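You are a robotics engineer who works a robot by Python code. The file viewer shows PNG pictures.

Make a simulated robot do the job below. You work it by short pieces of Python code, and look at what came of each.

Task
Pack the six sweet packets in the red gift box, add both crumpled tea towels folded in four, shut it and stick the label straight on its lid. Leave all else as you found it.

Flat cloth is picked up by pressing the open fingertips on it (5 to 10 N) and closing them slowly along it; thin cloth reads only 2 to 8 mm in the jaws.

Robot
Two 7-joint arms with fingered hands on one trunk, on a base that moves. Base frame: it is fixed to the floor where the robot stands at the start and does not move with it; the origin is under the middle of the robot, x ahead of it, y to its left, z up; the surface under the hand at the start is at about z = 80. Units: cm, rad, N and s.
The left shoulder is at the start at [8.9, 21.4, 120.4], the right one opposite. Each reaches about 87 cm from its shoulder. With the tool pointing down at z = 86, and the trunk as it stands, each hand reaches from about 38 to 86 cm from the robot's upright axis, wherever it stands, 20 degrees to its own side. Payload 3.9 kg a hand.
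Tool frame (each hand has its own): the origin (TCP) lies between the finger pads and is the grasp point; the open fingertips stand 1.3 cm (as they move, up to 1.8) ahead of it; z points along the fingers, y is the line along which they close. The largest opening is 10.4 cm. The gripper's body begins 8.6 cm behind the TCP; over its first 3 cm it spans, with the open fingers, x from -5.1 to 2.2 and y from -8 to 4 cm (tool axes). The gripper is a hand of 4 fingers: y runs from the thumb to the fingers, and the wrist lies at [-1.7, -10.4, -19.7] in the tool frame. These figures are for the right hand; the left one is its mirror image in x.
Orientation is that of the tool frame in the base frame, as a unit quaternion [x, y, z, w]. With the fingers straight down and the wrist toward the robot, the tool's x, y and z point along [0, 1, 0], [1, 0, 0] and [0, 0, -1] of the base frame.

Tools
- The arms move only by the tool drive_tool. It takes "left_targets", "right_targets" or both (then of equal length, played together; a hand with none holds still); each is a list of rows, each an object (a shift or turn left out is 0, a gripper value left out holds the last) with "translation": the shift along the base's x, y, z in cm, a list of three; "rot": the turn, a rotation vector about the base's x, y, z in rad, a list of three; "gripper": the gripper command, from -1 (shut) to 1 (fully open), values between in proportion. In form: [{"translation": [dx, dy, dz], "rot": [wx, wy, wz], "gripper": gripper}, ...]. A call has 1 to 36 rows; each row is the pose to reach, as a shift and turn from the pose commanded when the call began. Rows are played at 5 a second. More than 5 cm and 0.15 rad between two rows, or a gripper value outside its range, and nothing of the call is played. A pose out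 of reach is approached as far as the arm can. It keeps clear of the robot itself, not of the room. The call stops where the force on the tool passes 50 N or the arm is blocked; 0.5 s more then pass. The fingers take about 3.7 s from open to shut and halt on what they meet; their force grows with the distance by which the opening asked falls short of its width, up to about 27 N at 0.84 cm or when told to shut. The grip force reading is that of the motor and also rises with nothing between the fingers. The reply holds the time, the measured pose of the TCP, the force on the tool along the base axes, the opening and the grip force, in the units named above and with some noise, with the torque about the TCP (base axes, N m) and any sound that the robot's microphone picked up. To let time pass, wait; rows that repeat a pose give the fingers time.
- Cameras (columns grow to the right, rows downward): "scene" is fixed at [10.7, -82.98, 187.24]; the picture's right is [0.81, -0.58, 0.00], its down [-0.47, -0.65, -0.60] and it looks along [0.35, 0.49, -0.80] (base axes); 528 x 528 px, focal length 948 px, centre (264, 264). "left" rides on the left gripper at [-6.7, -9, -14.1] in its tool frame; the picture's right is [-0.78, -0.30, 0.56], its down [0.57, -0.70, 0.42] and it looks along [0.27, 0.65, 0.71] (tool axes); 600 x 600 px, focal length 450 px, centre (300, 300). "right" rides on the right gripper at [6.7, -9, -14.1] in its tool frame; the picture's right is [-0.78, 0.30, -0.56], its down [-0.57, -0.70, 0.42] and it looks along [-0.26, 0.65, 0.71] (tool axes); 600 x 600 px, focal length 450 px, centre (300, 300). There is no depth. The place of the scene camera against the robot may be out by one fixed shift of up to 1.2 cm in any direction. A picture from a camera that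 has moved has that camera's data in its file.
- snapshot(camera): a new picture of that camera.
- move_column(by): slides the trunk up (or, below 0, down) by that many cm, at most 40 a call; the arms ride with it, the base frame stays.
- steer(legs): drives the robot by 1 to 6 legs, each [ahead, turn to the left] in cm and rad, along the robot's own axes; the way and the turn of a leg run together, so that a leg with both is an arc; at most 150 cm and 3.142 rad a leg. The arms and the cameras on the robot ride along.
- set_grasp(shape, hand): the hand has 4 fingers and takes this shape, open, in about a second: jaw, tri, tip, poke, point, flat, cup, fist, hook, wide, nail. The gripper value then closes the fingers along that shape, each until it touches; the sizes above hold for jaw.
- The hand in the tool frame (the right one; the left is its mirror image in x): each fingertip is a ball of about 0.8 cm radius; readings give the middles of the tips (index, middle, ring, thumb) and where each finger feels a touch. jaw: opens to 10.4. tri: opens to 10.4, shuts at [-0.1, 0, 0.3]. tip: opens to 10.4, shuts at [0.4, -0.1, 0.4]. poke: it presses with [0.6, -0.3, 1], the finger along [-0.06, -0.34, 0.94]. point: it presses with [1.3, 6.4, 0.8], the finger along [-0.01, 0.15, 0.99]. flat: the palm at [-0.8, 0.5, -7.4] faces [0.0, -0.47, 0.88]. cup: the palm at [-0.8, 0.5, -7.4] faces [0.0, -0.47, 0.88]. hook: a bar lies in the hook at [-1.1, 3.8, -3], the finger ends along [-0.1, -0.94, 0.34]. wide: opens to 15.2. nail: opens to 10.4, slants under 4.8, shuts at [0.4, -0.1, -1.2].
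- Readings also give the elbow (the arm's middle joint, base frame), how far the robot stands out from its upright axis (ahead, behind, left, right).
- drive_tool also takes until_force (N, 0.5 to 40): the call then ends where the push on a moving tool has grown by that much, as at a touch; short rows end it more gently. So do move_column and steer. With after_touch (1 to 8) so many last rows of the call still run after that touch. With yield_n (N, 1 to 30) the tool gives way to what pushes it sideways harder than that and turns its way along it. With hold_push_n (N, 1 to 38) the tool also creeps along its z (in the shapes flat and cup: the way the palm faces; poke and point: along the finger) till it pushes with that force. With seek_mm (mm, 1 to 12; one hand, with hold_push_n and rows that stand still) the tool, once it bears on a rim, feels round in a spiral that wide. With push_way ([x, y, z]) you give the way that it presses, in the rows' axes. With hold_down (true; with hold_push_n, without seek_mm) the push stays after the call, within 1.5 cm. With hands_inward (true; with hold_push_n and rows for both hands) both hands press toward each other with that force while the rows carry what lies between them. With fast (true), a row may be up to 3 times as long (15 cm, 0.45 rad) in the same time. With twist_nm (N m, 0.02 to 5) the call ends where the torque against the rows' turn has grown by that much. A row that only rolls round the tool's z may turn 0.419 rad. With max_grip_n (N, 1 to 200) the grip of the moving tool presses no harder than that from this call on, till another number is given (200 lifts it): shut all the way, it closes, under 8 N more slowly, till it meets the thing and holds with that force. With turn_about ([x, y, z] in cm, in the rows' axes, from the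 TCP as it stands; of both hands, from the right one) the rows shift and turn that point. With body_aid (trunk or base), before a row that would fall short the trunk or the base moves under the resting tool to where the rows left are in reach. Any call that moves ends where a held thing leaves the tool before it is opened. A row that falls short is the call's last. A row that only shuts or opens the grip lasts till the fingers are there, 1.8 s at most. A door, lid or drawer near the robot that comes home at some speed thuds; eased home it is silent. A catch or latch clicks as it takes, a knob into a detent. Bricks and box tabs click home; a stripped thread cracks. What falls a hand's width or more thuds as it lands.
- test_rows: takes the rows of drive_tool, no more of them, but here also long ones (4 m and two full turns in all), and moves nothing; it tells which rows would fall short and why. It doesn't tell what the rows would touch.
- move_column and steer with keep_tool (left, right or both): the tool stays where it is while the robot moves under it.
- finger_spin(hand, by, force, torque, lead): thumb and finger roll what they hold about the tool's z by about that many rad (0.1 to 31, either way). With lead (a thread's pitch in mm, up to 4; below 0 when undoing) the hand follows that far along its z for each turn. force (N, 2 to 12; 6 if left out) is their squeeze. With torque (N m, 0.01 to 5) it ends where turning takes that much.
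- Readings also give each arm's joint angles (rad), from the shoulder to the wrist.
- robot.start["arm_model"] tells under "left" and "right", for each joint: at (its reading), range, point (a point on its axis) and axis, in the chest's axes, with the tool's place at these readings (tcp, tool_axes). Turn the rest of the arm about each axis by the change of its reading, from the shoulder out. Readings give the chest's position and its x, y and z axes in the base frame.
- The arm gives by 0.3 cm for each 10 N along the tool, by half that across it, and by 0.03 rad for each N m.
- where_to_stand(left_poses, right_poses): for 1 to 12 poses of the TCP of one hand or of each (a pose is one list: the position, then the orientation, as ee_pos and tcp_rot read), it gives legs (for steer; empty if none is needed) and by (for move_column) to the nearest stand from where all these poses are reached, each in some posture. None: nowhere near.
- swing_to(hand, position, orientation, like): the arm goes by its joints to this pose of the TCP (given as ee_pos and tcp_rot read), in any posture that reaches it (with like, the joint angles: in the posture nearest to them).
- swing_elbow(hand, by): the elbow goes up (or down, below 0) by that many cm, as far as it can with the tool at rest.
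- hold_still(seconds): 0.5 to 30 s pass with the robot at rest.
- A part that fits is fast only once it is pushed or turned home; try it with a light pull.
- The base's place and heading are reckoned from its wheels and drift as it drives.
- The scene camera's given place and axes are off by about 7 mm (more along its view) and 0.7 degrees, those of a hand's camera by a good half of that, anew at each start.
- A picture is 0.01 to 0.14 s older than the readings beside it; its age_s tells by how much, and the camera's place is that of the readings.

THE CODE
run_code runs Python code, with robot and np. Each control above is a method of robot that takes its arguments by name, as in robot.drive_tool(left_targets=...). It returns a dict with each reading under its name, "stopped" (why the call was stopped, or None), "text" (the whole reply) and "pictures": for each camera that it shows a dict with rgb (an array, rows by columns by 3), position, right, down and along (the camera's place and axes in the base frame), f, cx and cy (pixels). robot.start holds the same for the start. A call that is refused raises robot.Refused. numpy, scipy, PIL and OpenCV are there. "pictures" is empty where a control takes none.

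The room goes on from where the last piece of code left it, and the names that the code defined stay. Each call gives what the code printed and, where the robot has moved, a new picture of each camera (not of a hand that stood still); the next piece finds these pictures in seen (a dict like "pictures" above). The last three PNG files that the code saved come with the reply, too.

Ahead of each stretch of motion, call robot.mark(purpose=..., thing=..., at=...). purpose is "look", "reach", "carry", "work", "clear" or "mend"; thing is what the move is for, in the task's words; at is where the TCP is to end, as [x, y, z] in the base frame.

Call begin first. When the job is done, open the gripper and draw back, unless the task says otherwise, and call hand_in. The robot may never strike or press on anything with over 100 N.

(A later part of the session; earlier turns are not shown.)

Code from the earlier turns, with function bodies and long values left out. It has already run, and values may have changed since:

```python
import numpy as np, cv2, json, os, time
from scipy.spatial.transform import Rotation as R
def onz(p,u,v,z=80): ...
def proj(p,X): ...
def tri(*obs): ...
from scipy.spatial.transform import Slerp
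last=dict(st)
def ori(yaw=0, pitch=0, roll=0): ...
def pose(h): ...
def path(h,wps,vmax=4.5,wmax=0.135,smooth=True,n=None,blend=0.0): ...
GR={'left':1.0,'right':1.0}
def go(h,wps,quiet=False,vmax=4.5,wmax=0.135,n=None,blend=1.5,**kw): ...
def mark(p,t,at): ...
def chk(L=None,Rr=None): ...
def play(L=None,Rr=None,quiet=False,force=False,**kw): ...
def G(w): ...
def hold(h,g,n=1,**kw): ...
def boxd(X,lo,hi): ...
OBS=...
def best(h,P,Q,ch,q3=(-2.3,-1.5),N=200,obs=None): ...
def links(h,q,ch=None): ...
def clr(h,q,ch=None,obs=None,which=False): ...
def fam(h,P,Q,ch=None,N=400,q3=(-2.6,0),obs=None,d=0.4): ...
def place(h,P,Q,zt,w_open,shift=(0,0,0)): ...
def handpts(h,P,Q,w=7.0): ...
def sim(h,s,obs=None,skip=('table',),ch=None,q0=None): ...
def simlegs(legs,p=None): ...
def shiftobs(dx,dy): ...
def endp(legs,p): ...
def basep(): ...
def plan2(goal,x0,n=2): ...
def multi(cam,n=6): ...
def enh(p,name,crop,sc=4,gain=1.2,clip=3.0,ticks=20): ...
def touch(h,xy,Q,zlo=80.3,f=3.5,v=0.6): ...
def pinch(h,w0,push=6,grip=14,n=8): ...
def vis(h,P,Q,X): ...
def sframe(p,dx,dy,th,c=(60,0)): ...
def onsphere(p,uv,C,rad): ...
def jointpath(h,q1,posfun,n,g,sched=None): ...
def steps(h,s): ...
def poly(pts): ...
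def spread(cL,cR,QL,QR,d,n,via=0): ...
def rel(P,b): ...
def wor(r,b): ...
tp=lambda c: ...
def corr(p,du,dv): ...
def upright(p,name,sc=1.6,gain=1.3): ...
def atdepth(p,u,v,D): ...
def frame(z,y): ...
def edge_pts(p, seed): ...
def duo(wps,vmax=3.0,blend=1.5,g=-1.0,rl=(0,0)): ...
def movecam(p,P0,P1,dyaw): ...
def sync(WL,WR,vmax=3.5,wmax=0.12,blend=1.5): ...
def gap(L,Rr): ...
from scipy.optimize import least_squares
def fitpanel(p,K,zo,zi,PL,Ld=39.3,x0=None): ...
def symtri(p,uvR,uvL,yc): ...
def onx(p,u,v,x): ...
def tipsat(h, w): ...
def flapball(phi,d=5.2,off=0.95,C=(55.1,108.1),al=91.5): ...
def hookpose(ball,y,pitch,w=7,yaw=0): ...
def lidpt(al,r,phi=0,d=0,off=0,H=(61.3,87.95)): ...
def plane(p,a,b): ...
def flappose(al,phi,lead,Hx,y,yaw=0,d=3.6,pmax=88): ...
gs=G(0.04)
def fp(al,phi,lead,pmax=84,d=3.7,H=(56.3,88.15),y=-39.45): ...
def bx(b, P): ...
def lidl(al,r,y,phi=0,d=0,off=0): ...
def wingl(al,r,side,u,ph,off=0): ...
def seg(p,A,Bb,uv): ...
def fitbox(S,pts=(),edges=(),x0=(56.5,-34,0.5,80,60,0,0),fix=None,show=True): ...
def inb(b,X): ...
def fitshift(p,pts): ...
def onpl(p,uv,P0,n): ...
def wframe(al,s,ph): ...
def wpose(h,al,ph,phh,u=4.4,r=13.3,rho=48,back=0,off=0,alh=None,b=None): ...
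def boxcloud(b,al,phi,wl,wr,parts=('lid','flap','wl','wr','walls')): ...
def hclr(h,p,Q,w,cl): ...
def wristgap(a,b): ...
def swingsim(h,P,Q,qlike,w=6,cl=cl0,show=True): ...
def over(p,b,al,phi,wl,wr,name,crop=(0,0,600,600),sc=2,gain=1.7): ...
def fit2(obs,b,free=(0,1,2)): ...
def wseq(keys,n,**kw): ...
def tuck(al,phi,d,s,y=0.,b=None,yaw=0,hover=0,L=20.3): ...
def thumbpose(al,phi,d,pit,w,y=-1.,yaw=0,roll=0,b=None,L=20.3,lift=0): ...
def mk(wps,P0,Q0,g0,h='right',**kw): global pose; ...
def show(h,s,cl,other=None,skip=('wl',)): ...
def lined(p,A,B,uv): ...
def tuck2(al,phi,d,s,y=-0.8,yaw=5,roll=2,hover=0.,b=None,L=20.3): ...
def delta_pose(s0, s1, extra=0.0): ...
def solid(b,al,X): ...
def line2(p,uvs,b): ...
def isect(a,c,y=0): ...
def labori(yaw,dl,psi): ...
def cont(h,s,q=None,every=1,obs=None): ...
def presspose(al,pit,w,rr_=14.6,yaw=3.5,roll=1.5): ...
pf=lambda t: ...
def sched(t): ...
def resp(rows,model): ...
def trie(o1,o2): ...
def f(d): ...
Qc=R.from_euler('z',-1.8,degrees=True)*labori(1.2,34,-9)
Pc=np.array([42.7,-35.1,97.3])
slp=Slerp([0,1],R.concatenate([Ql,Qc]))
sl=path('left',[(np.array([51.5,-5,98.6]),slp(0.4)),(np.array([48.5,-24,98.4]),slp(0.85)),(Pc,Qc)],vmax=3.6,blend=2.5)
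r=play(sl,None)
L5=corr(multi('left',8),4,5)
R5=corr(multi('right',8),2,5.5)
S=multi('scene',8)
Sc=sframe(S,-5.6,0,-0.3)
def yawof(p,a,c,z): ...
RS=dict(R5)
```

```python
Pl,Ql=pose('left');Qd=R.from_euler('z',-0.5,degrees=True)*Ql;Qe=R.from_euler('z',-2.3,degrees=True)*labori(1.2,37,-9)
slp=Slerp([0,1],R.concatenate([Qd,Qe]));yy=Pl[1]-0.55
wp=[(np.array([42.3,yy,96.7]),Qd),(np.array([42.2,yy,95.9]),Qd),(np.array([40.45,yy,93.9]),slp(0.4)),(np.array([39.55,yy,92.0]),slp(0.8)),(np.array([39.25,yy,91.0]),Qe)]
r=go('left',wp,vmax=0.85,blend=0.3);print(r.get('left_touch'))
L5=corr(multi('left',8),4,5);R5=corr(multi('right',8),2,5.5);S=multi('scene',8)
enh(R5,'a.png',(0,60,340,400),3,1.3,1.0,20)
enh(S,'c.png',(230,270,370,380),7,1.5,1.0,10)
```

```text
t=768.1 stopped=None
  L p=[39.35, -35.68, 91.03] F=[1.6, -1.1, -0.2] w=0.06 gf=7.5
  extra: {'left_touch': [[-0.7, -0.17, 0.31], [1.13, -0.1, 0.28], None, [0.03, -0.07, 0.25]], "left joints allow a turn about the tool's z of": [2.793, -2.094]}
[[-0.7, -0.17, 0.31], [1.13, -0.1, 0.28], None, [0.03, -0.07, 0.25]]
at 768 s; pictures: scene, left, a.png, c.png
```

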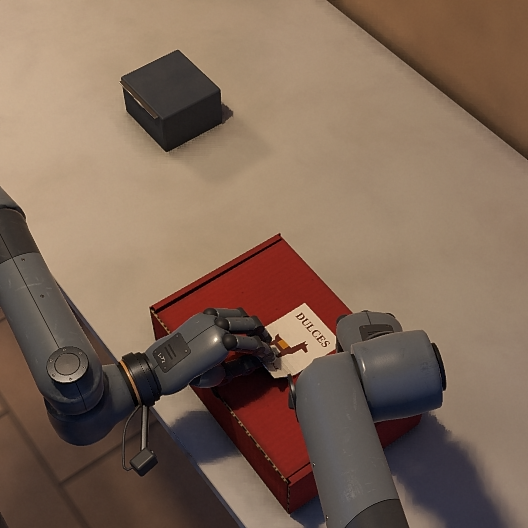

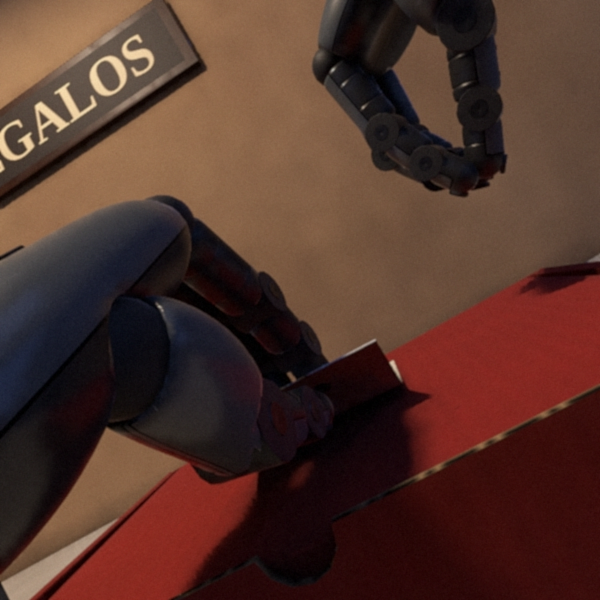

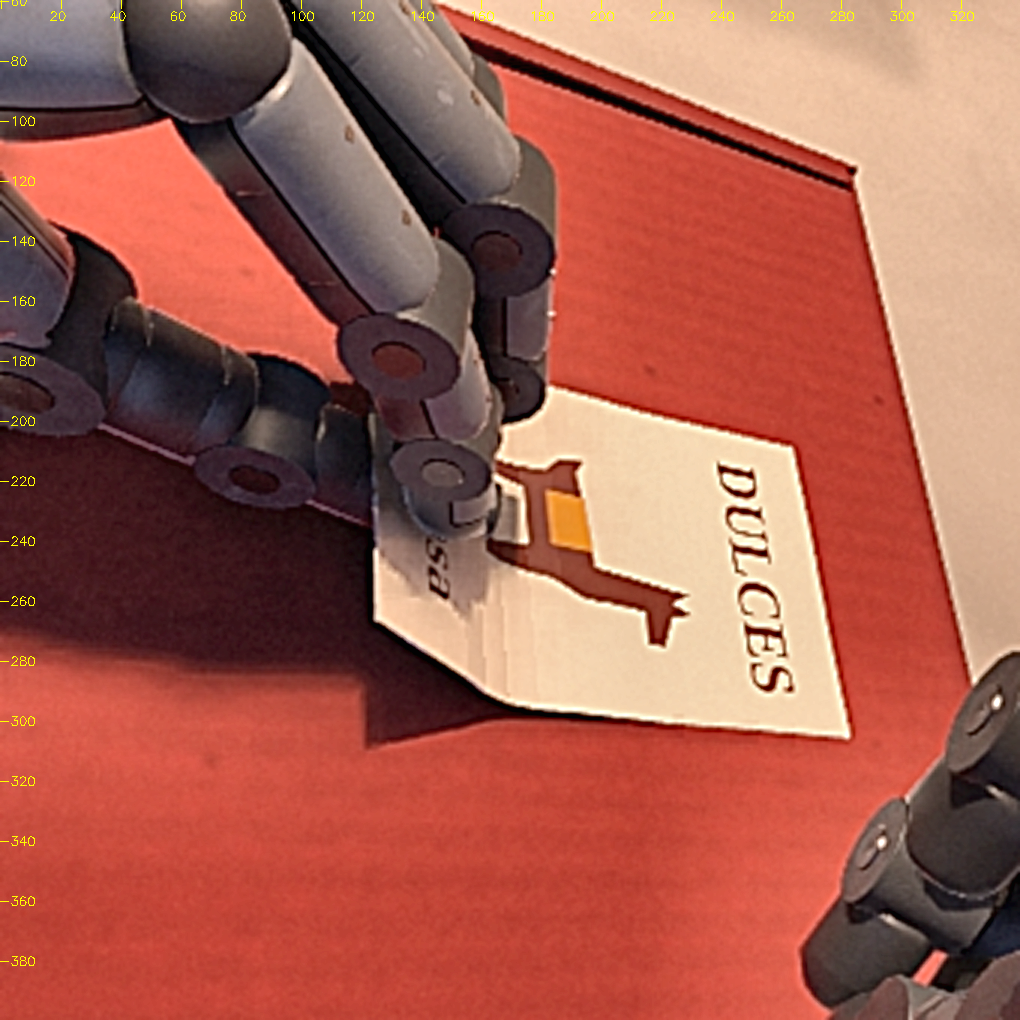

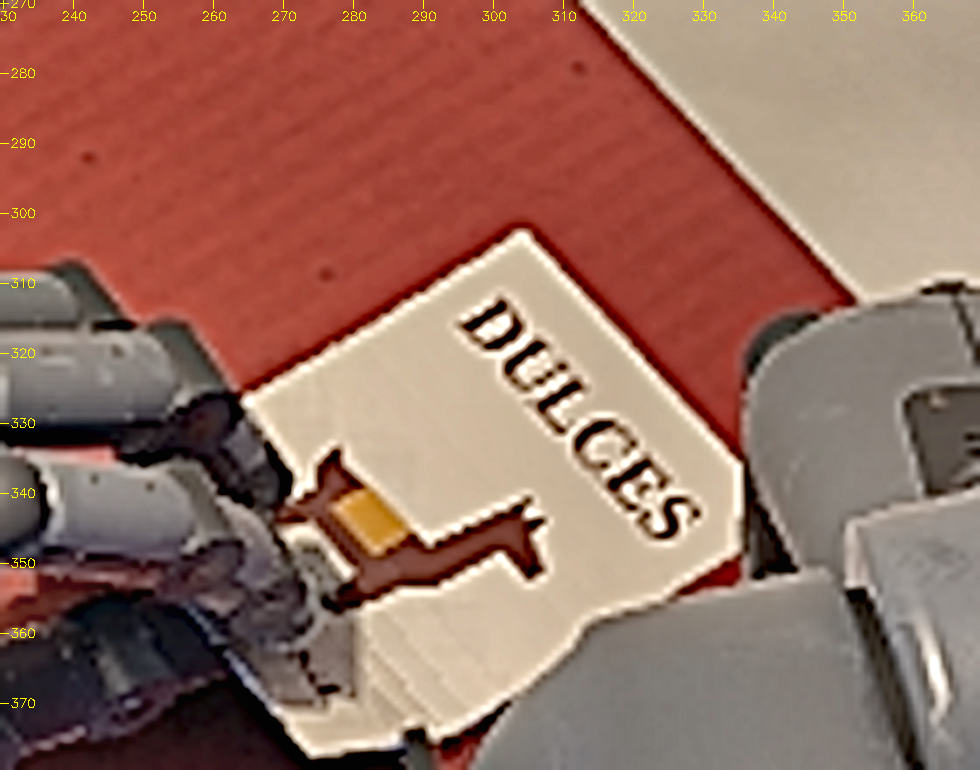

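```python
print('hinge',yawof(R5,(288,138),(323.2,286),88.0),'label far',yawof(R5,(263.5,208),(283,305.5),88.0))
for nm,a,c in [('label left',(183,188),(263.5,208)),('label right',(176,296),(283,305.5)),('lid left',(165,82),(283,122.5)),('lid right',(0,519),(330,466))]:
    A=onz(R5,*a,88.05);C=onz(R5,*c,88.05);print(nm,A.round(2),C.round(2),round(float(np.degrees(np.arctan2(C[1]-A[1],C[0]-A[0]))),1))
print('scene',yawof(Sc,(312,270),(352.5,313),88.1)[0],yawof(Sc,(304,302),(335.5,335.5),88.1))
Qp_=ori(78,1.5,0);Pp1=np.array([45.3,-35.3,89.25])
sr=path('right',[(Pp1+[0.3,-2.5,3.2],Qp_,G(3.0)),(Pp1+[0,0,0.9],Qp_,G(3.4))],vmax=2.6,blend=1)
print(gap([(*pose('left'),gs)]*(len(sr)+1),sr+[(Pp1,Qp_,G(3.4))]).round(1));cont('right',sr,every=2,obs={'t':OBS['table']})
print((Pp1+Qp_.apply([[0.9,2.5,0.45],[-1.1,2.5,0.42],[-3.2,2.5,0.03],[0,-2.5,0.25]])).round(2))
```

```text
hinge (0.9, array([ 52.29, -22.58,  88.  ]), array([ 52.5 , -36.59,  88.  ])) label far (1.2, array([ 48.52, -30.79,  88.  ]), array([ 48.67, -38.54,  88.  ]))
label left [ 42.51 -30.87  88.05] [ 48.48 -30.84  88.05] 0.3
label right [ 41.5  -38.72  88.05] [ 48.64 -38.57  88.05] 1.2
lid left [ 41.9  -21.57  88.05] [ 52.07 -20.97  88.05] 3.4
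lid right [ 34.08 -48.86  88.05] [ 49.89 -48.69  88.05] 0.6
scene 0.1 (1.0, array([ 48.85, -30.28,  88.1 ]), array([ 48.96, -36.57,  88.1 ]))
[5.9 4.6 3.4 3.  3.1 3.2 3. ]
   [ 43.8 -45.2  95. ] 1 [ 1.55  1.31 -1.66  2.17  1.57 -0.56  0.1 ] [ 17. -80. 126.] [26.]
   [ 45.  -40.5  93.4] 1 [ 1.52  1.13 -1.61  2.01  1.76 -0.59 -0.2 ] [ 21. -76. 124.] [24.3]
   [ 45.4 -36.1  90.9] 1 [ 1.49  0.97 -1.59  1.89  1.8  -0.59 -0.32] [ 24. -73. 122.] [21.8]
   [ 45.3 -35.3  90.2] 1 [ 1.49  0.94 -1.6   1.88  1.77 -0.57 -0.29] [ 25. -73. 122.] [21.]
[[ 44.94 -32.66  88.87]
 [ 46.9  -33.07  88.9 ]
 [ 48.95 -33.52  89.29]
 [ 44.78 -37.74  88.93]]
at 768 s; pictures: none, as the robot has not moved
```

```python
Pp1=np.array([44.7,-34.75,89.25])
sr=path('right',[(Pp1+[0.4,-2.5,3.2],Qp_,G(3.0)),(Pp1+[0,0,0.5],Qp_,G(3.4))],vmax=2.6,blend=1)
print(gap([(*pose('left'),gs)]*len(sr),sr).min())
mark('work','press the label onto the lid',Pp1)
r=play(None,sr,quiet=True)
r=hold('right',GR['right'],n=6,hold_push_n=10,hold_down=True);print(r.get('right_touch'))
```

```text
2.353477740062832
t=771.4 stopped=None
  R p=[44.69, -34.66, 89.72] F=[-2.3, 0.0, 10.1] w=3.26 gf=0.1
  extra: {'left_mean force': [3.15, -0.56, -2.4], 'left_touch': [[-0.71, 0.07, 0.34], [1.05, -0.04, 0.23], [2.81, -0.28, -0.12], [0.01, -0.08, 0.28]], 'right_mean force': [-1.94, -0.07, 8.77], 'right_still pressing with': 10, 'right_touch': [None, None, None, [0.43, -3.05, 1.29]], "right joints allow a turn about the tool's z of": [0.0, -2.793]}
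[None, None, None, [0.43, -3.05, 1.29]]
at 771 s; pictures: scene, right
```

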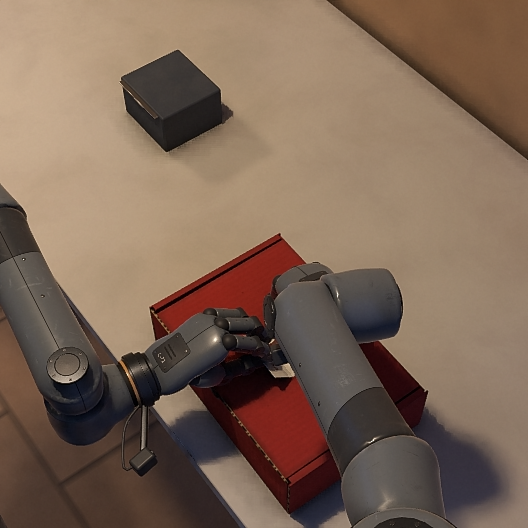

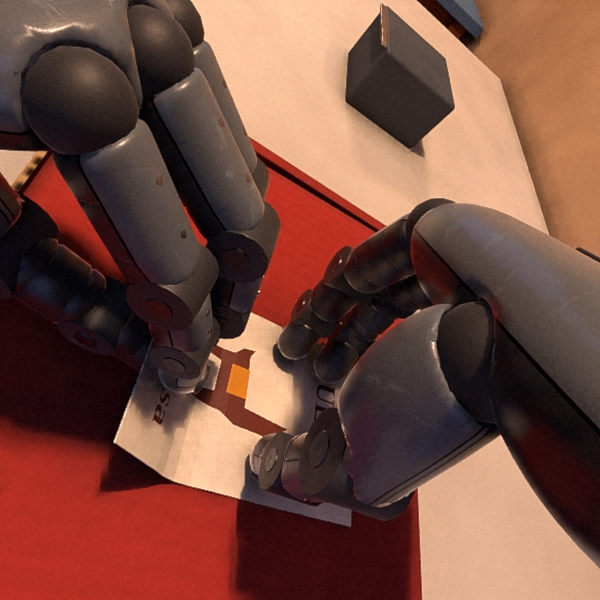

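```python
Pl,Ql=pose('left');up=Ql.apply([0,1,0])
Po=Pl+up*0.75
sl=[(Pl+up*0.35,Ql,G(1.0)),(Po,Ql,G(1.9))]
sl+=mk([(Po+[-3.5,0.3,0.5],Ql,G(2.2)),(Po+[-4,7,3.0],R.from_euler('z',-6,degrees=True)*Ql,G(3.5)),(np.array([41,-12,95.]),R.from_euler('z',-15,degrees=True)*Ql,G(6))],Po,Ql,G(1.9),h='left',vmax=3.3,blend=1.0)
cont('left',sl,every=2,obs={'t':OBS['table'],'b':([33,-50,80],[54,-19,88.3])});print(chk(L=sl)[0],gap(sl,[(*pose('right'),GR['right'])]*len(sl)).min())
```

```text
[ 39.5 -35.7  91.3] 1 [ 0.76  0.82 -1.42  2.34  2.4   1.54 -1.44] [ 20.   3. 104.] [7.1]
   [ 38.1 -35.5  91.8] 1 [ 0.75  0.83 -1.43  2.39  2.39  1.58 -1.46] [ 19.   3. 104.] [8.7]
   [ 36.  -31.2  93.6] 0 [ 0.74  0.92 -1.45  2.47  2.37  1.57 -1.44]  [10.3]
   [ 36.2 -28.3  94.4] 0 [ 0.74  0.92 -1.45  2.47  2.37  1.57 -1.44]  [10.3]
   [ 36.8 -25.3  94.7] 0 [ 0.74  0.92 -1.45  2.47  2.37  1.57 -1.44]  [10.3]
   [ 37.8 -22.3  94.8] 0 [ 0.74  0.92 -1.45  2.47  2.37  1.57 -1.44]  [10.3]
   [ 38.7 -19.3  94.8] 0 [ 0.74  0.92 -1.45  2.47  2.37  1.57 -1.44]  [10.3]
   [ 39.6 -16.3  94.9] 0 [ 0.74  0.92 -1.45  2.47  2.37  1.57 -1.44]  [10.3]
   [ 40.6 -13.3  95. ] 0 [ 0.74  0.92 -1.45  2.47  2.37  1.57 -1.44]  [10.3]
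   [ 41. -12.  95.] 1 [ 0.75  1.83 -1.51  2.49  1.94  0.9  -0.55] [  4.  15. 124.] [14.]
False 1.242346846593524
at 771 s; pictures: scene
```

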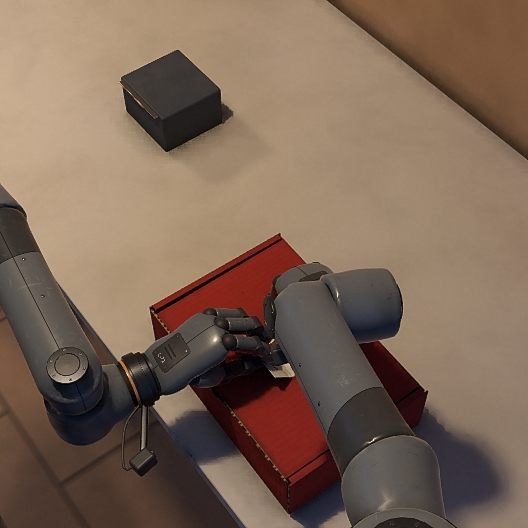

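```python
rz=lambda a:R.from_euler('z',a,degrees=True)
sl=[(Pl+up*0.35,Ql,G(1.0)),(Po,Ql,G(1.9))]
sl+=mk([(Po+[-2.6,0.8,0.2],Ql,G(2.0)),(Po+[-2.0,8,1.0],rz(-10)*Ql,G(3.0)),(np.array([44,-13,93.]),rz(-28)*Ql,G(6))],Po,Ql,G(1.9),h='left',vmax=3.3,blend=0.7)
cont('left',sl,every=2,obs={'t':OBS['table'],'b':([33,-50,80],[54,-19,88.3])});ok=chk(L=sl)[0];print(ok,gap(sl,[(*pose('right'),GR['right'])]*len(sl)).round(1))
print([round(float((solid((53.8,-34.8,0.2,88.5),0,X)-rad).min()),1) for X,rad in [handpts('left',p,Q,(g+1)*5.2) for p,Q,g in sl]])
```

```text
[ 39.5 -35.7  91.3] 1 [ 0.76  0.82 -1.42  2.34  2.4   1.54 -1.44] [ 20.   3. 104.] [7.1]
   [ 38.2 -35.   91.7] 1 [ 0.75  0.85 -1.43  2.39  2.39  1.57 -1.45] [ 19.   4. 104.] [8.5]
   [ 37.7 -29.4  92.4] 0 [ 0.75  0.99 -1.46  2.47  2.37  1.49 -1.38]  [9.2]
   [ 38.4 -26.3  92.6] 0 [ 0.75  0.99 -1.46  2.47  2.37  1.49 -1.38]  [9.2]
   [ 39.6 -23.3  92.7] 0 [ 0.75  0.99 -1.46  2.47  2.37  1.49 -1.38]  [9.2]
   [ 42.2 -17.3  92.9] 1 [ 0.77  1.66 -1.51  2.41  1.89  0.82 -0.57] [  8.  15. 121.] [10.5]
   [ 44. -13.  93.] 1 [ 0.75  1.7  -1.52  2.26  1.56  0.77 -0.22] [  7.  15. 121.] [11.9]
True [ 1.7  1.2  2.9  3.9  3.1  3.3  4.1  6.1  8.7 11.5 12.8]
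[0.6, 0.6, 0.7, 0.9, 1.0, 1.0, 0.9, 0.9, 3.0, 5.9, 7.3]
at 771 s; pictures: scene
```

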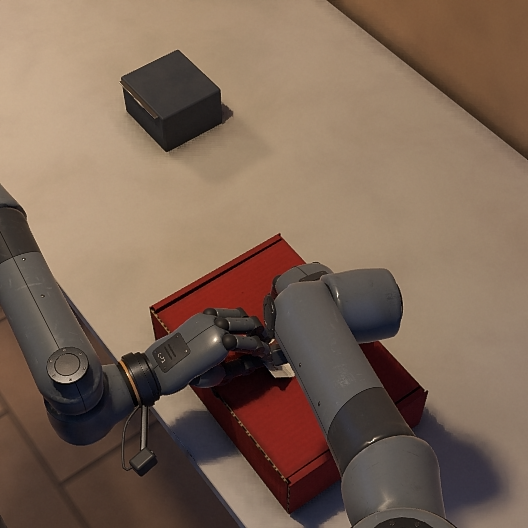

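```python
sl=[(Pl+up*0.35,Ql,G(1.0)),(Po,Ql,G(1.9))]
sl+=mk([(Po+[-2.7,0.8,0.4],Ql,G(2.0)),(Po+[-1.2,8,1.9],rz(-10)*Ql,G(3.0)),(np.array([44.5,-12,94.]),rz(-28)*Ql,G(6))],Po,Ql,G(1.9),h='left',vmax=3.3,blend=0.6)
print(chk(L=sl)[0],gap(sl,[(*pose('right'),GR['right'])]*len(sl)).round(1))
mark('clear','label',sl[-1][0])
r=play(sl,None);print(r['right_contact_force'],r['right_ee_pos'],r['left_joint angles'])
R5=corr(multi('right',8),2,5.5)
enh(R5,'a.png',(0,200,460,600),2,1.5,1.0,20)
```

```text
True [ 1.7  1.2  2.8  3.9  2.8  3.   3.5  5.2  7.5 10.1 12.8 14. ]
t=775.6 stopped=None
  L p=[44.5, -12.13, 93.96] F=[0.9, -1.1, -0.2] w=6.11 gf=0.1
  extra: {'left_touch': [None, None, None, [-0.21, -3.2, 0.2]], 'right_still pressing with': 10, 'right_touch': [None, None, None, [0.39, -2.88, 1.36]], "left joints allow a turn about the tool's z of": [4.538, -1.047]}
[-1.2, 1.8, 10.4] [44.7, -34.54, 89.6] [1.384, 1.688, -2.201, 2.239, 1.576, 0.873, -0.162]
at 776 s; pictures: scene, left, a.png
```

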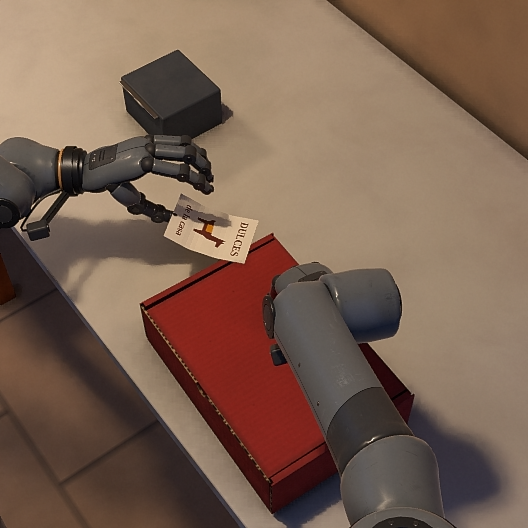

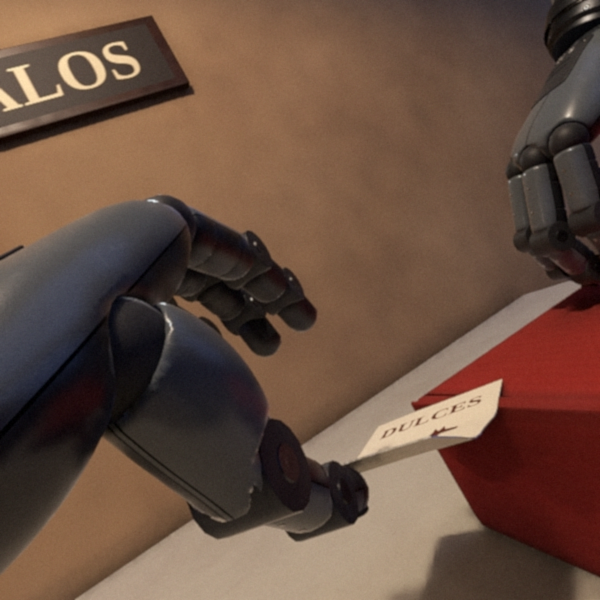

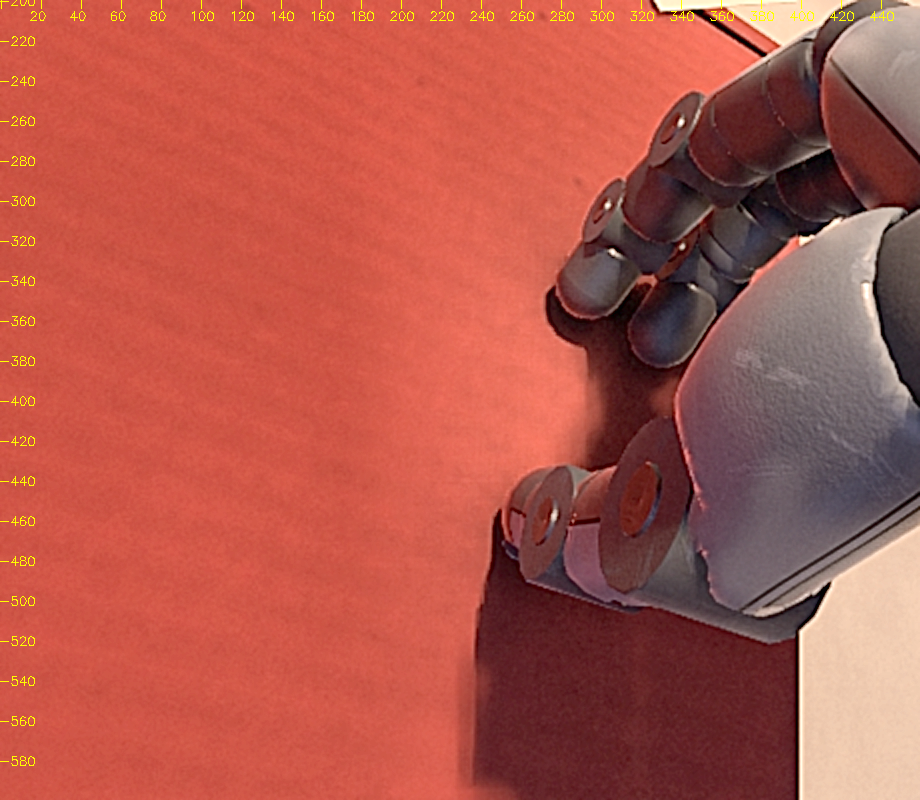

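```python
L5=corr(multi('left',10),4,5);S=multi('scene',10);Sc=sframe(S,-5.6,0,-0.3)
enh(L5,'a.png',(260,350,540,560),4,2.2,2.0,20)
enh(S,'b.png',(110,130,290,290),6,1.4,1.5,10)
enh(R5,'c.png',(180,0,460,260),4,1.4,1.5,20)
print(r['text'])
```

```text
time_s: 775.6
left_ee_pos: [44.5, -12.13, 93.96]
left_tcp_rot: [0.787, 0.422, 0.162, 0.419]
left_contact_force: [0.9, -1.1, -0.2]
left_torque: [-0.04, -0.01, -0.01]
left_gripper_width: 6.11
left_gripper_force: 0.1
left_shape: jaw
left_fingertips: [[-1.06, 3.78, 0.4], [1.07, 3.84, 0.43], [3.26, 3.74, 0.02], [0.02, -3.99, 0.26]]
left_touch: [-, -, -, [-0.21, -3.2, 0.2]]
left_joint angles: [1.384, 1.688, -2.201, 2.239, 1.576, 0.873, -0.162]
left_elbow: [9.09, 13.9, 124.71]
right_ee_pos: [44.7, -34.54, 89.6]
right_tcp_rot: [0.105, 0.994, 0.01, 0.004]
right_contact_force: [-1.2, 1.8, 10.4]
right_still pressing with: 10
right_torque: [-0.33, 0.03, -0.08]
right_gripper_width: 3.39
right_gripper_force: 0.0
right_shape: jaw
right_fingertips: [[0.86, 2.49, 0.39], [-1.12, 2.37, 0.39], [-3.23, 2.52, 0.14], [0.01, -2.56, 0.33]]
right_touch: [-, -, -, [0.39, -2.88, 1.36]]
right_joint angles: [1.499, 0.922, -1.632, 1.89, 1.724, -0.548, -0.234]
right_elbow: [24.88, -72.2, 122.02]
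left joints allow a turn about the tool's z of: [4.538, -1.047]
trunk travel left (down, up): [-63.2, 30.8]
robot x, y, heading: [-8.36, -35.53, -0.028]
stands out: [58.0, 24.0, 57.0, 44.0]
chest position: [-8.43, -35.14, 117.84]
chest axes: [[0.9997, -0.026, 0.0011], [0.026, 0.9997, -0.0003], [-0.001, 0.0003, 1.0]]
at 776 s; pictures: a.png, b.png, c.png
```

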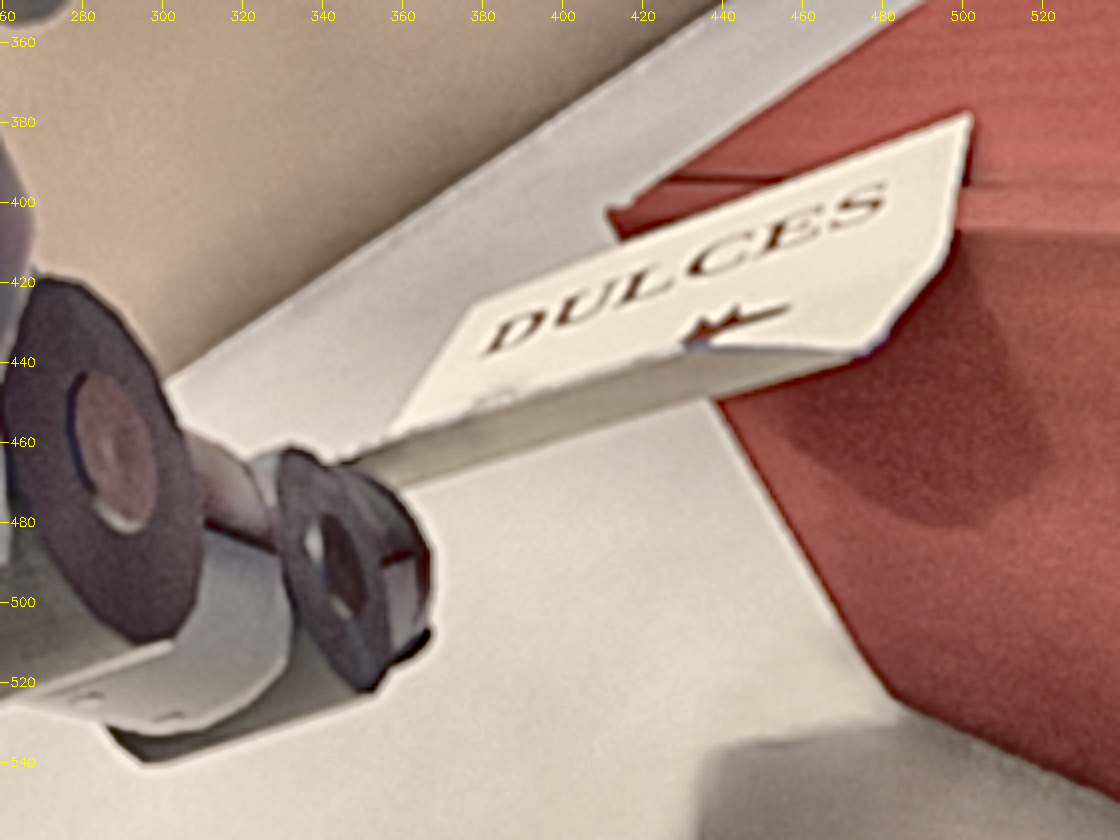

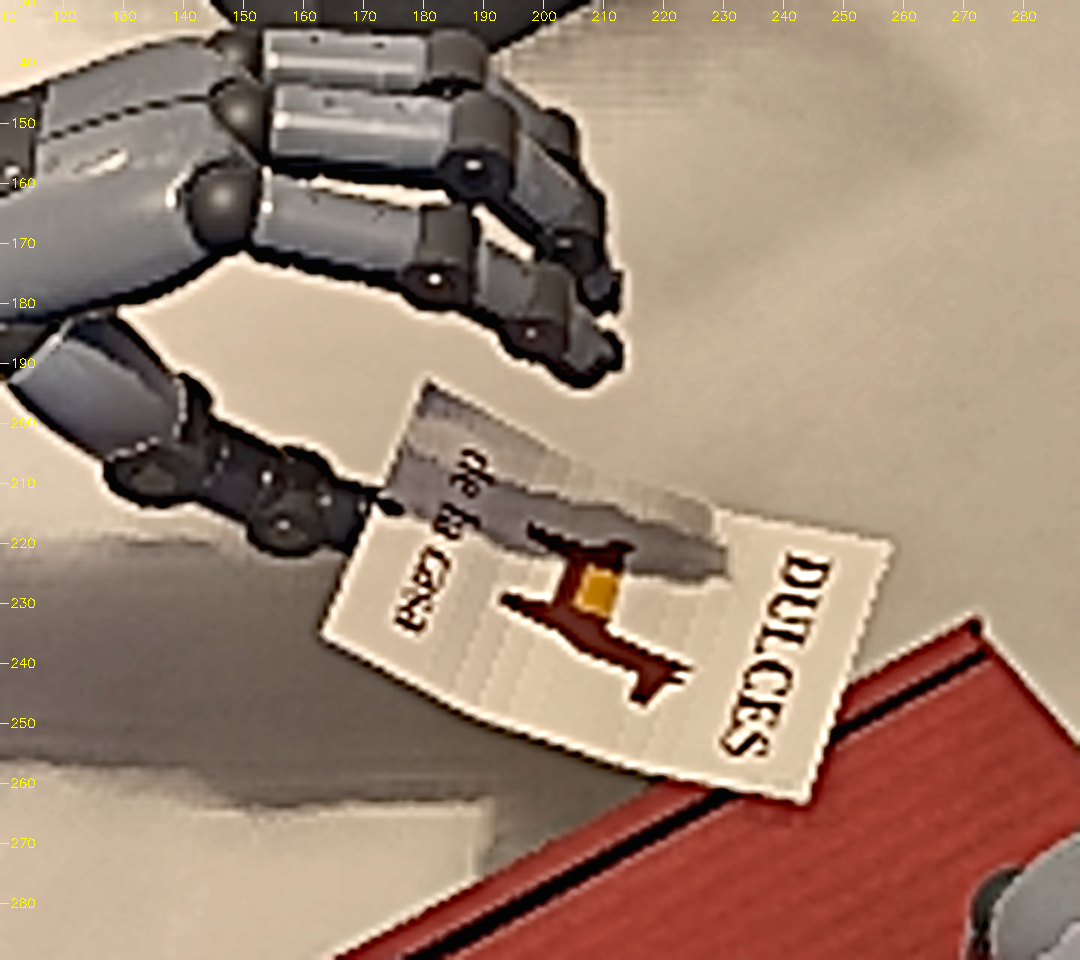

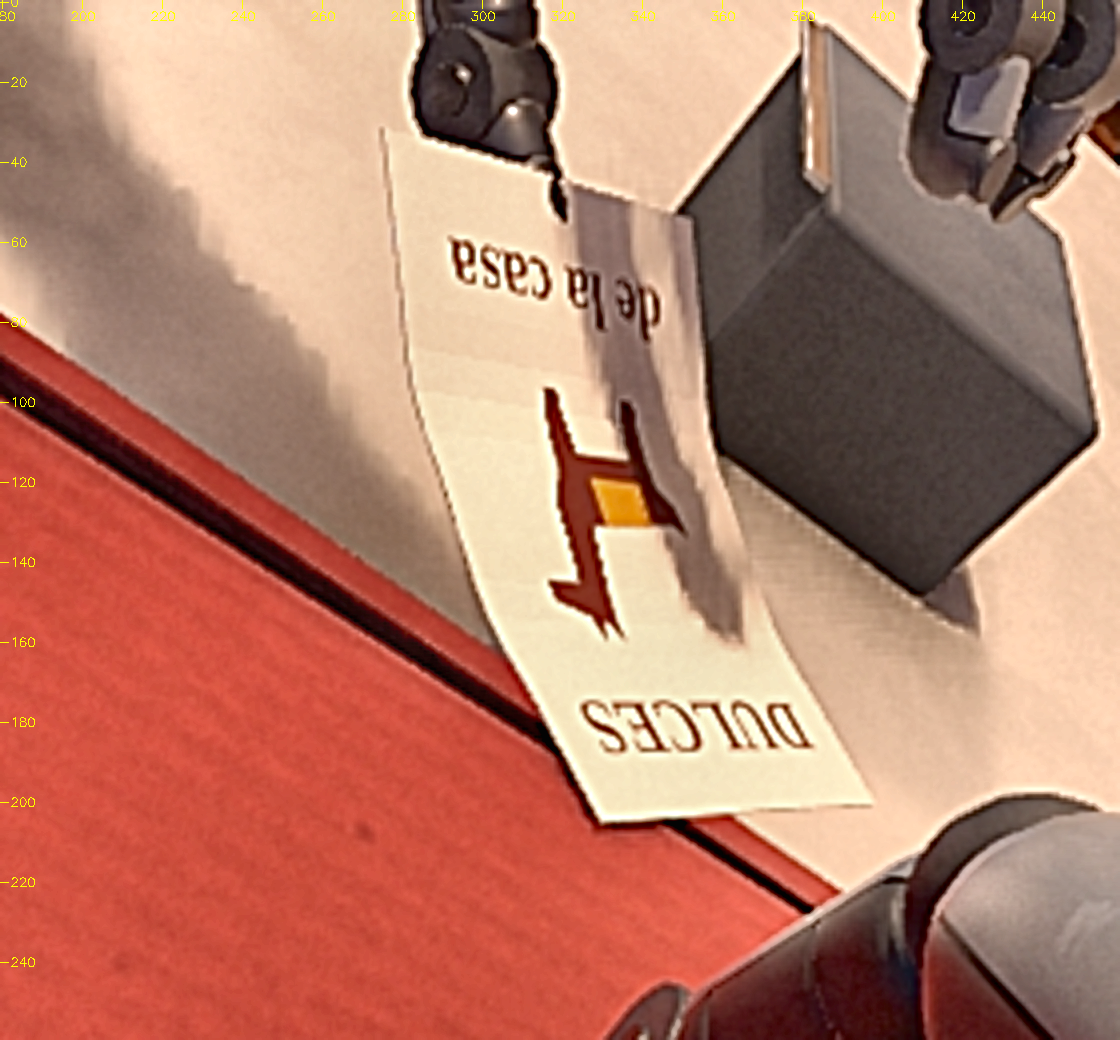

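```python
Pm_,Qm_=np.array(r['left_ee_pos']),R.from_quat(r['left_tcp_rot']);tw=Pm_+Qm_.apply(r['left_fingertips'])
obs_={'nearR':((431,436),(163,235),(275,31)),'nearL':(None,(181,193),(352,53)),'farR':((502,378),(244,263.5),(329,206)),'farL':((378,424),(258,220),(397,201)),'j1R':((477,437),(187,249),(283,100))}
def cams(x):
    return L5,dict(Sc,position=np.array(Sc['position'])+x[:3]),dict(R5,position=np.array(R5['position'])+x[3:6])
def f(x):
    c=cams(x);e=list(proj(c[1],tw[0])-(206,188.5))
    for k,v in obs_.items():
        if k=='j1R': continue
        o=[(p,*uv) for p,uv in zip(c,v) if uv];X=tri(*o)[0]
        for p,u,v_ in o: e+=list((proj(p,X)-(u,v_))*(1 if p is c[1] else 0.4))
    return np.r_[e,1.5*(x-[0.8,-0.4,0.1,1.1,0.1,0.1])]
s=least_squares(f,np.array([0.8,-0.4,0.1,1.1,0.1,0.1]));print(s.x.round(2),np.abs(s.fun).max().round(1));c=cams(s.x)
LQ={k:tri(*[(p,*uv) for p,uv in zip(c,v) if uv])[0] for k,v in obs_.items()}
for k,X in LQ.items(): print(k,X.round(2),'tool',Qm_.inv().apply(X-Pm_).round(2))
wd=LQ['nearL']-LQ['nearR'];ld=LQ['j1R']-LQ['nearR'];n_=np.cross(ld,wd);n_/=np.linalg.norm(n_)
print('width',np.linalg.norm(wd).round(2),np.linalg.norm(LQ['farL']-LQ['farR']).round(2),'tab normal',n_.round(2),'tool',Qm_.inv().apply(n_).round(2),'yaw',np.degrees(np.arctan2(-wd[0],wd[1])).round(1))
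T_=Pm_+Qm_.apply([-0.21,-3.2,0.2]);u_=wd/np.linalg.norm(wd);v_=np.cross(u_,n_)
print('touch on tab: across',((T_-LQ['nearR'])@u_).round(2),'in',((T_-LQ['nearR'])@v_).round(2),'off',((T_-LQ['nearR'])@n_).round(2),'v tool',Qm_.inv().apply(v_).round(2))
```

```text
[ 0.65 -0.54 -0.08  1.01 -0.08  0.59] 0.9
nearR [ 39.59 -13.65  91.49] tool [-3.87 -4.12 -0.72]
nearL [45.22 -9.13 91.7 ] tool [ 3.05 -2.3   0.21]
farR [ 46.37 -22.1   89.21] tool [-6.41  0.12  9.18]
farL [ 51.99 -17.29  89.27] tool [ 0.76  1.73 10.06]
j1R [ 41.67 -16.23  89.7 ] tool [-4.54 -3.7   2.96]
width 7.22 7.4 tab normal [ 0.28 -0.39  0.88] tool [-0.23  0.96 -0.15] yaw -51.2
touch on tab: across 3.86 in 0.41 off -0.11 v tool [-0.16  0.12  0.98]
at 776 s; pictures: none, as the robot has not moved
```

```python
Pl,Ql=pose('left');yv=Ql.apply([0,1,0])
ws=np.linspace(6.0,0.7,12)[1:]
sl=[(Pl-yv*(6.0-w)/2,Ql,G(w)) for w in ws];sl.append((Pl-yv*2.9,Ql,G(0.3)))
Pn,Qn=pose('right');print(Pn,last['right_ee_pos'])
sr=path('right',[(Pn+[0,-0.5,3.5],Qn,G(3.0)),(np.array([42.5,-46.5,95.5]),ori(57,0,0),G(2.0))],n=8,blend=1)
print(chk(sl,sr)[0],sl[-1][0]);cont('left',sl[-1:],obs={'t':OBS['table'],'b':([31,-50,80],[53,-19,88.3])})
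mark('mend','label: pinch it again',sl[-1][0])
r=play(sl+[(sl[-1][0],Ql,gs)],sr,max_grip_n=8);print(r.get('left_touch'))
L5=corr(multi('left',10),4,5);S=multi('scene',10);Sc=sframe(S,-5.6,0,-0.3);R5=corr(multi('right',8),2,5.5)
enh(L5,'a.png',(240,280,540,560),3,2.2,2.0,20)
enh(S,'b.png',(110,130,290,290),5,1.4,1.5,10)
```

```text
[ 44.7  -34.54  89.6 ] [44.7, -34.54, 89.6]
True [ 42.97 -11.28  91.65]
   [ 43.  -11.3  91.6] 1 [ 1.33  1.66 -2.23  2.21  1.53  0.95 -0.16] [  9.  14. 124.] [10.7]
t=780.9 stopped=None
  L p=[42.96, -11.17, 91.68] F=[0.8, -1.0, -0.3] w=1.02 gf=3.5
  R p=[42.45, -46.64, 94.92] F=[-0.6, 0.4, 0.1] w=2.02 gf=0.2
  extra: {'left_touch': [None, None, None, [-0.14, -0.32, -0.12]], "left joints allow a turn about the tool's z of": [4.538, -1.222], "right joints allow a turn about the tool's z of": [2.443, -3.316]}
[None, None, None, [-0.14, -0.32, -0.12]]
at 781 s; pictures: scene, right, left, a.png, b.png
```

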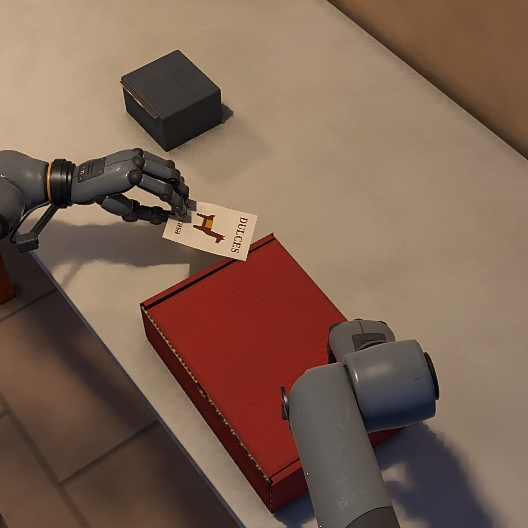

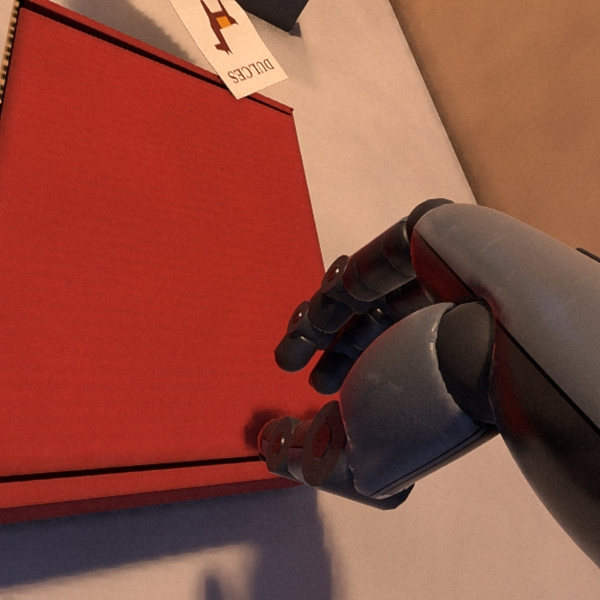

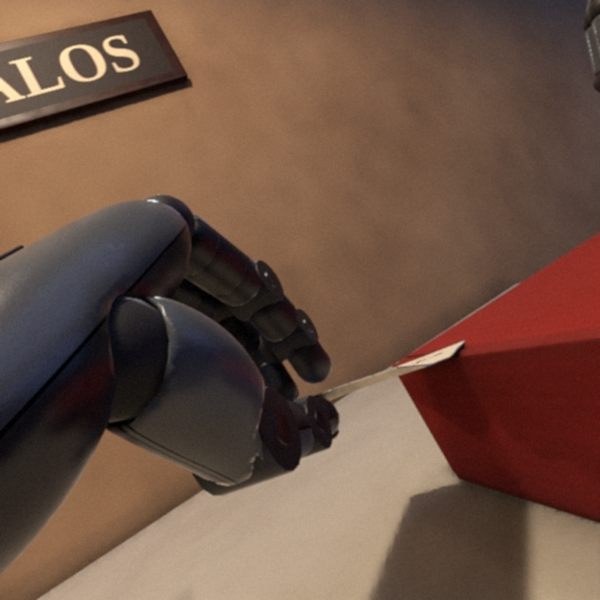

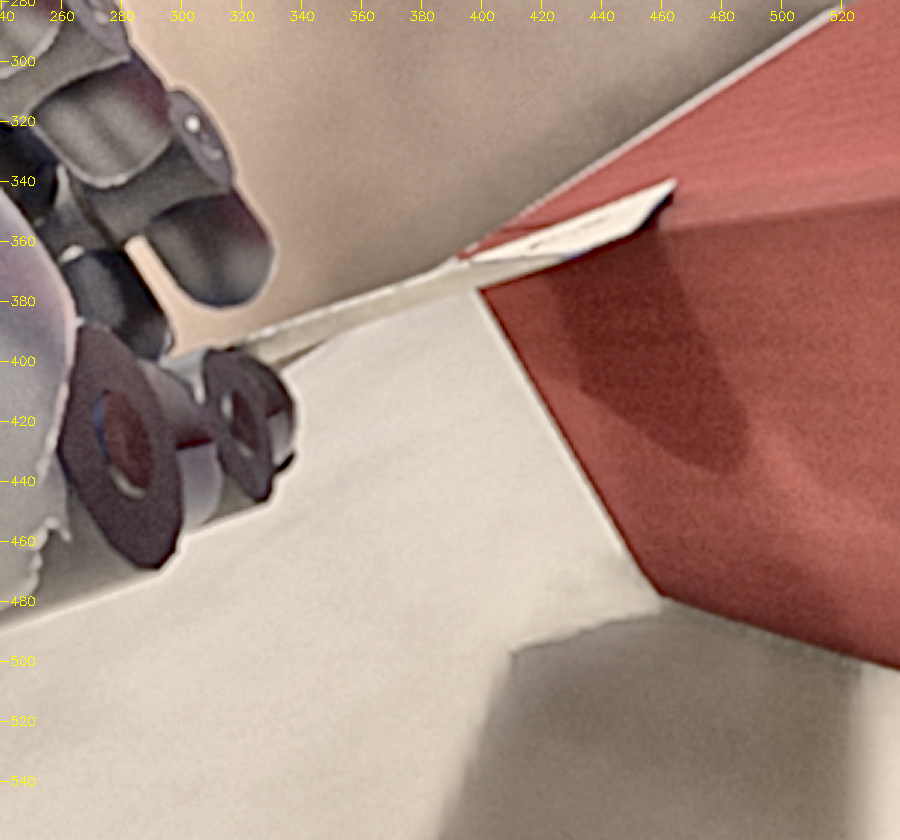

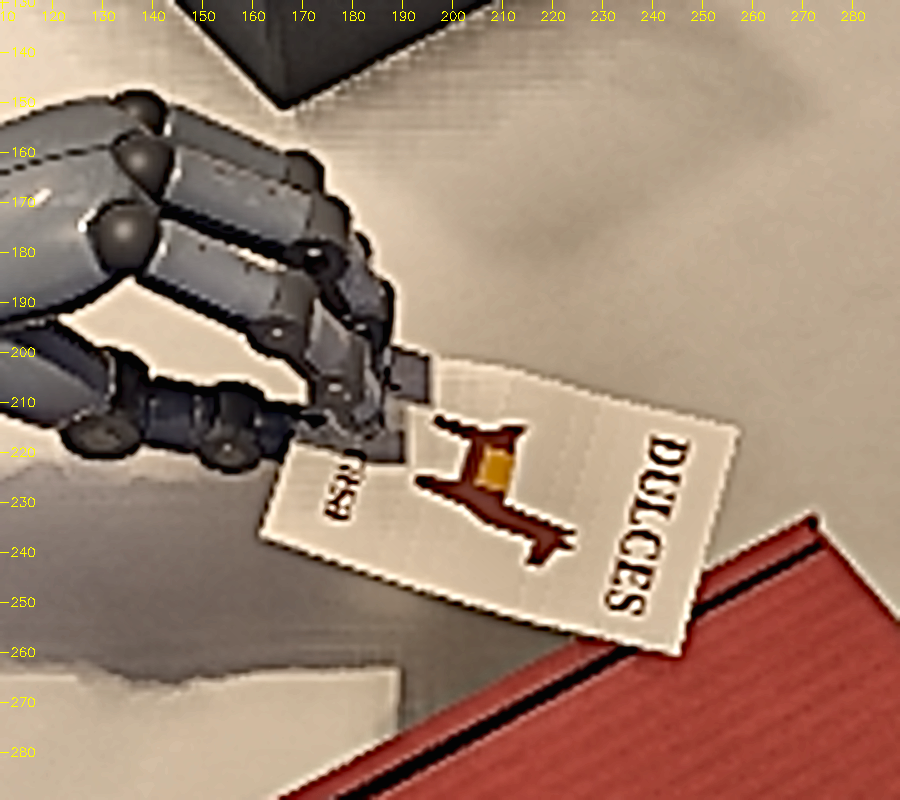

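```python
r=hold('left',-1,n=1,max_grip_n=8);print(r.get('left_touch'),r['left_fingertips'])
L5=corr(multi('left',10),4,5);S=multi('scene',10);Sc=sframe(S,-5.6,0,-0.3);R5=corr(multi('right',8),2,5.5)
enh(L5,'a.png',(240,280,540,560),3,2.2,2.0,20)
enh(S,'b.png',(110,130,290,290),5,1.4,1.5,10)
```

```text
t=781.6 stopped=None
  L p=[42.97, -11.17, 91.67] F=[0.9, -1.0, -0.2] w=0.8 gf=3.6
  extra: {'left_mean force': [0.92, -0.98, -0.26], 'left_touch': [None, None, None, [-0.19, -0.3, -0.09]], 'right_mean force': [-0.62, 0.33, -0.02], "left joints allow a turn about the tool's z of": [4.538, -1.222]}
[None, None, None, [-0.19, -0.3, -0.09]] [[-0.8, 0.86, 0.32], [1.02, 0.84, 0.31], [3.02, 0.51, -0.04], [-0.09, -0.95, 0.15]]
at 782 s; pictures: scene, a.png, b.png
```

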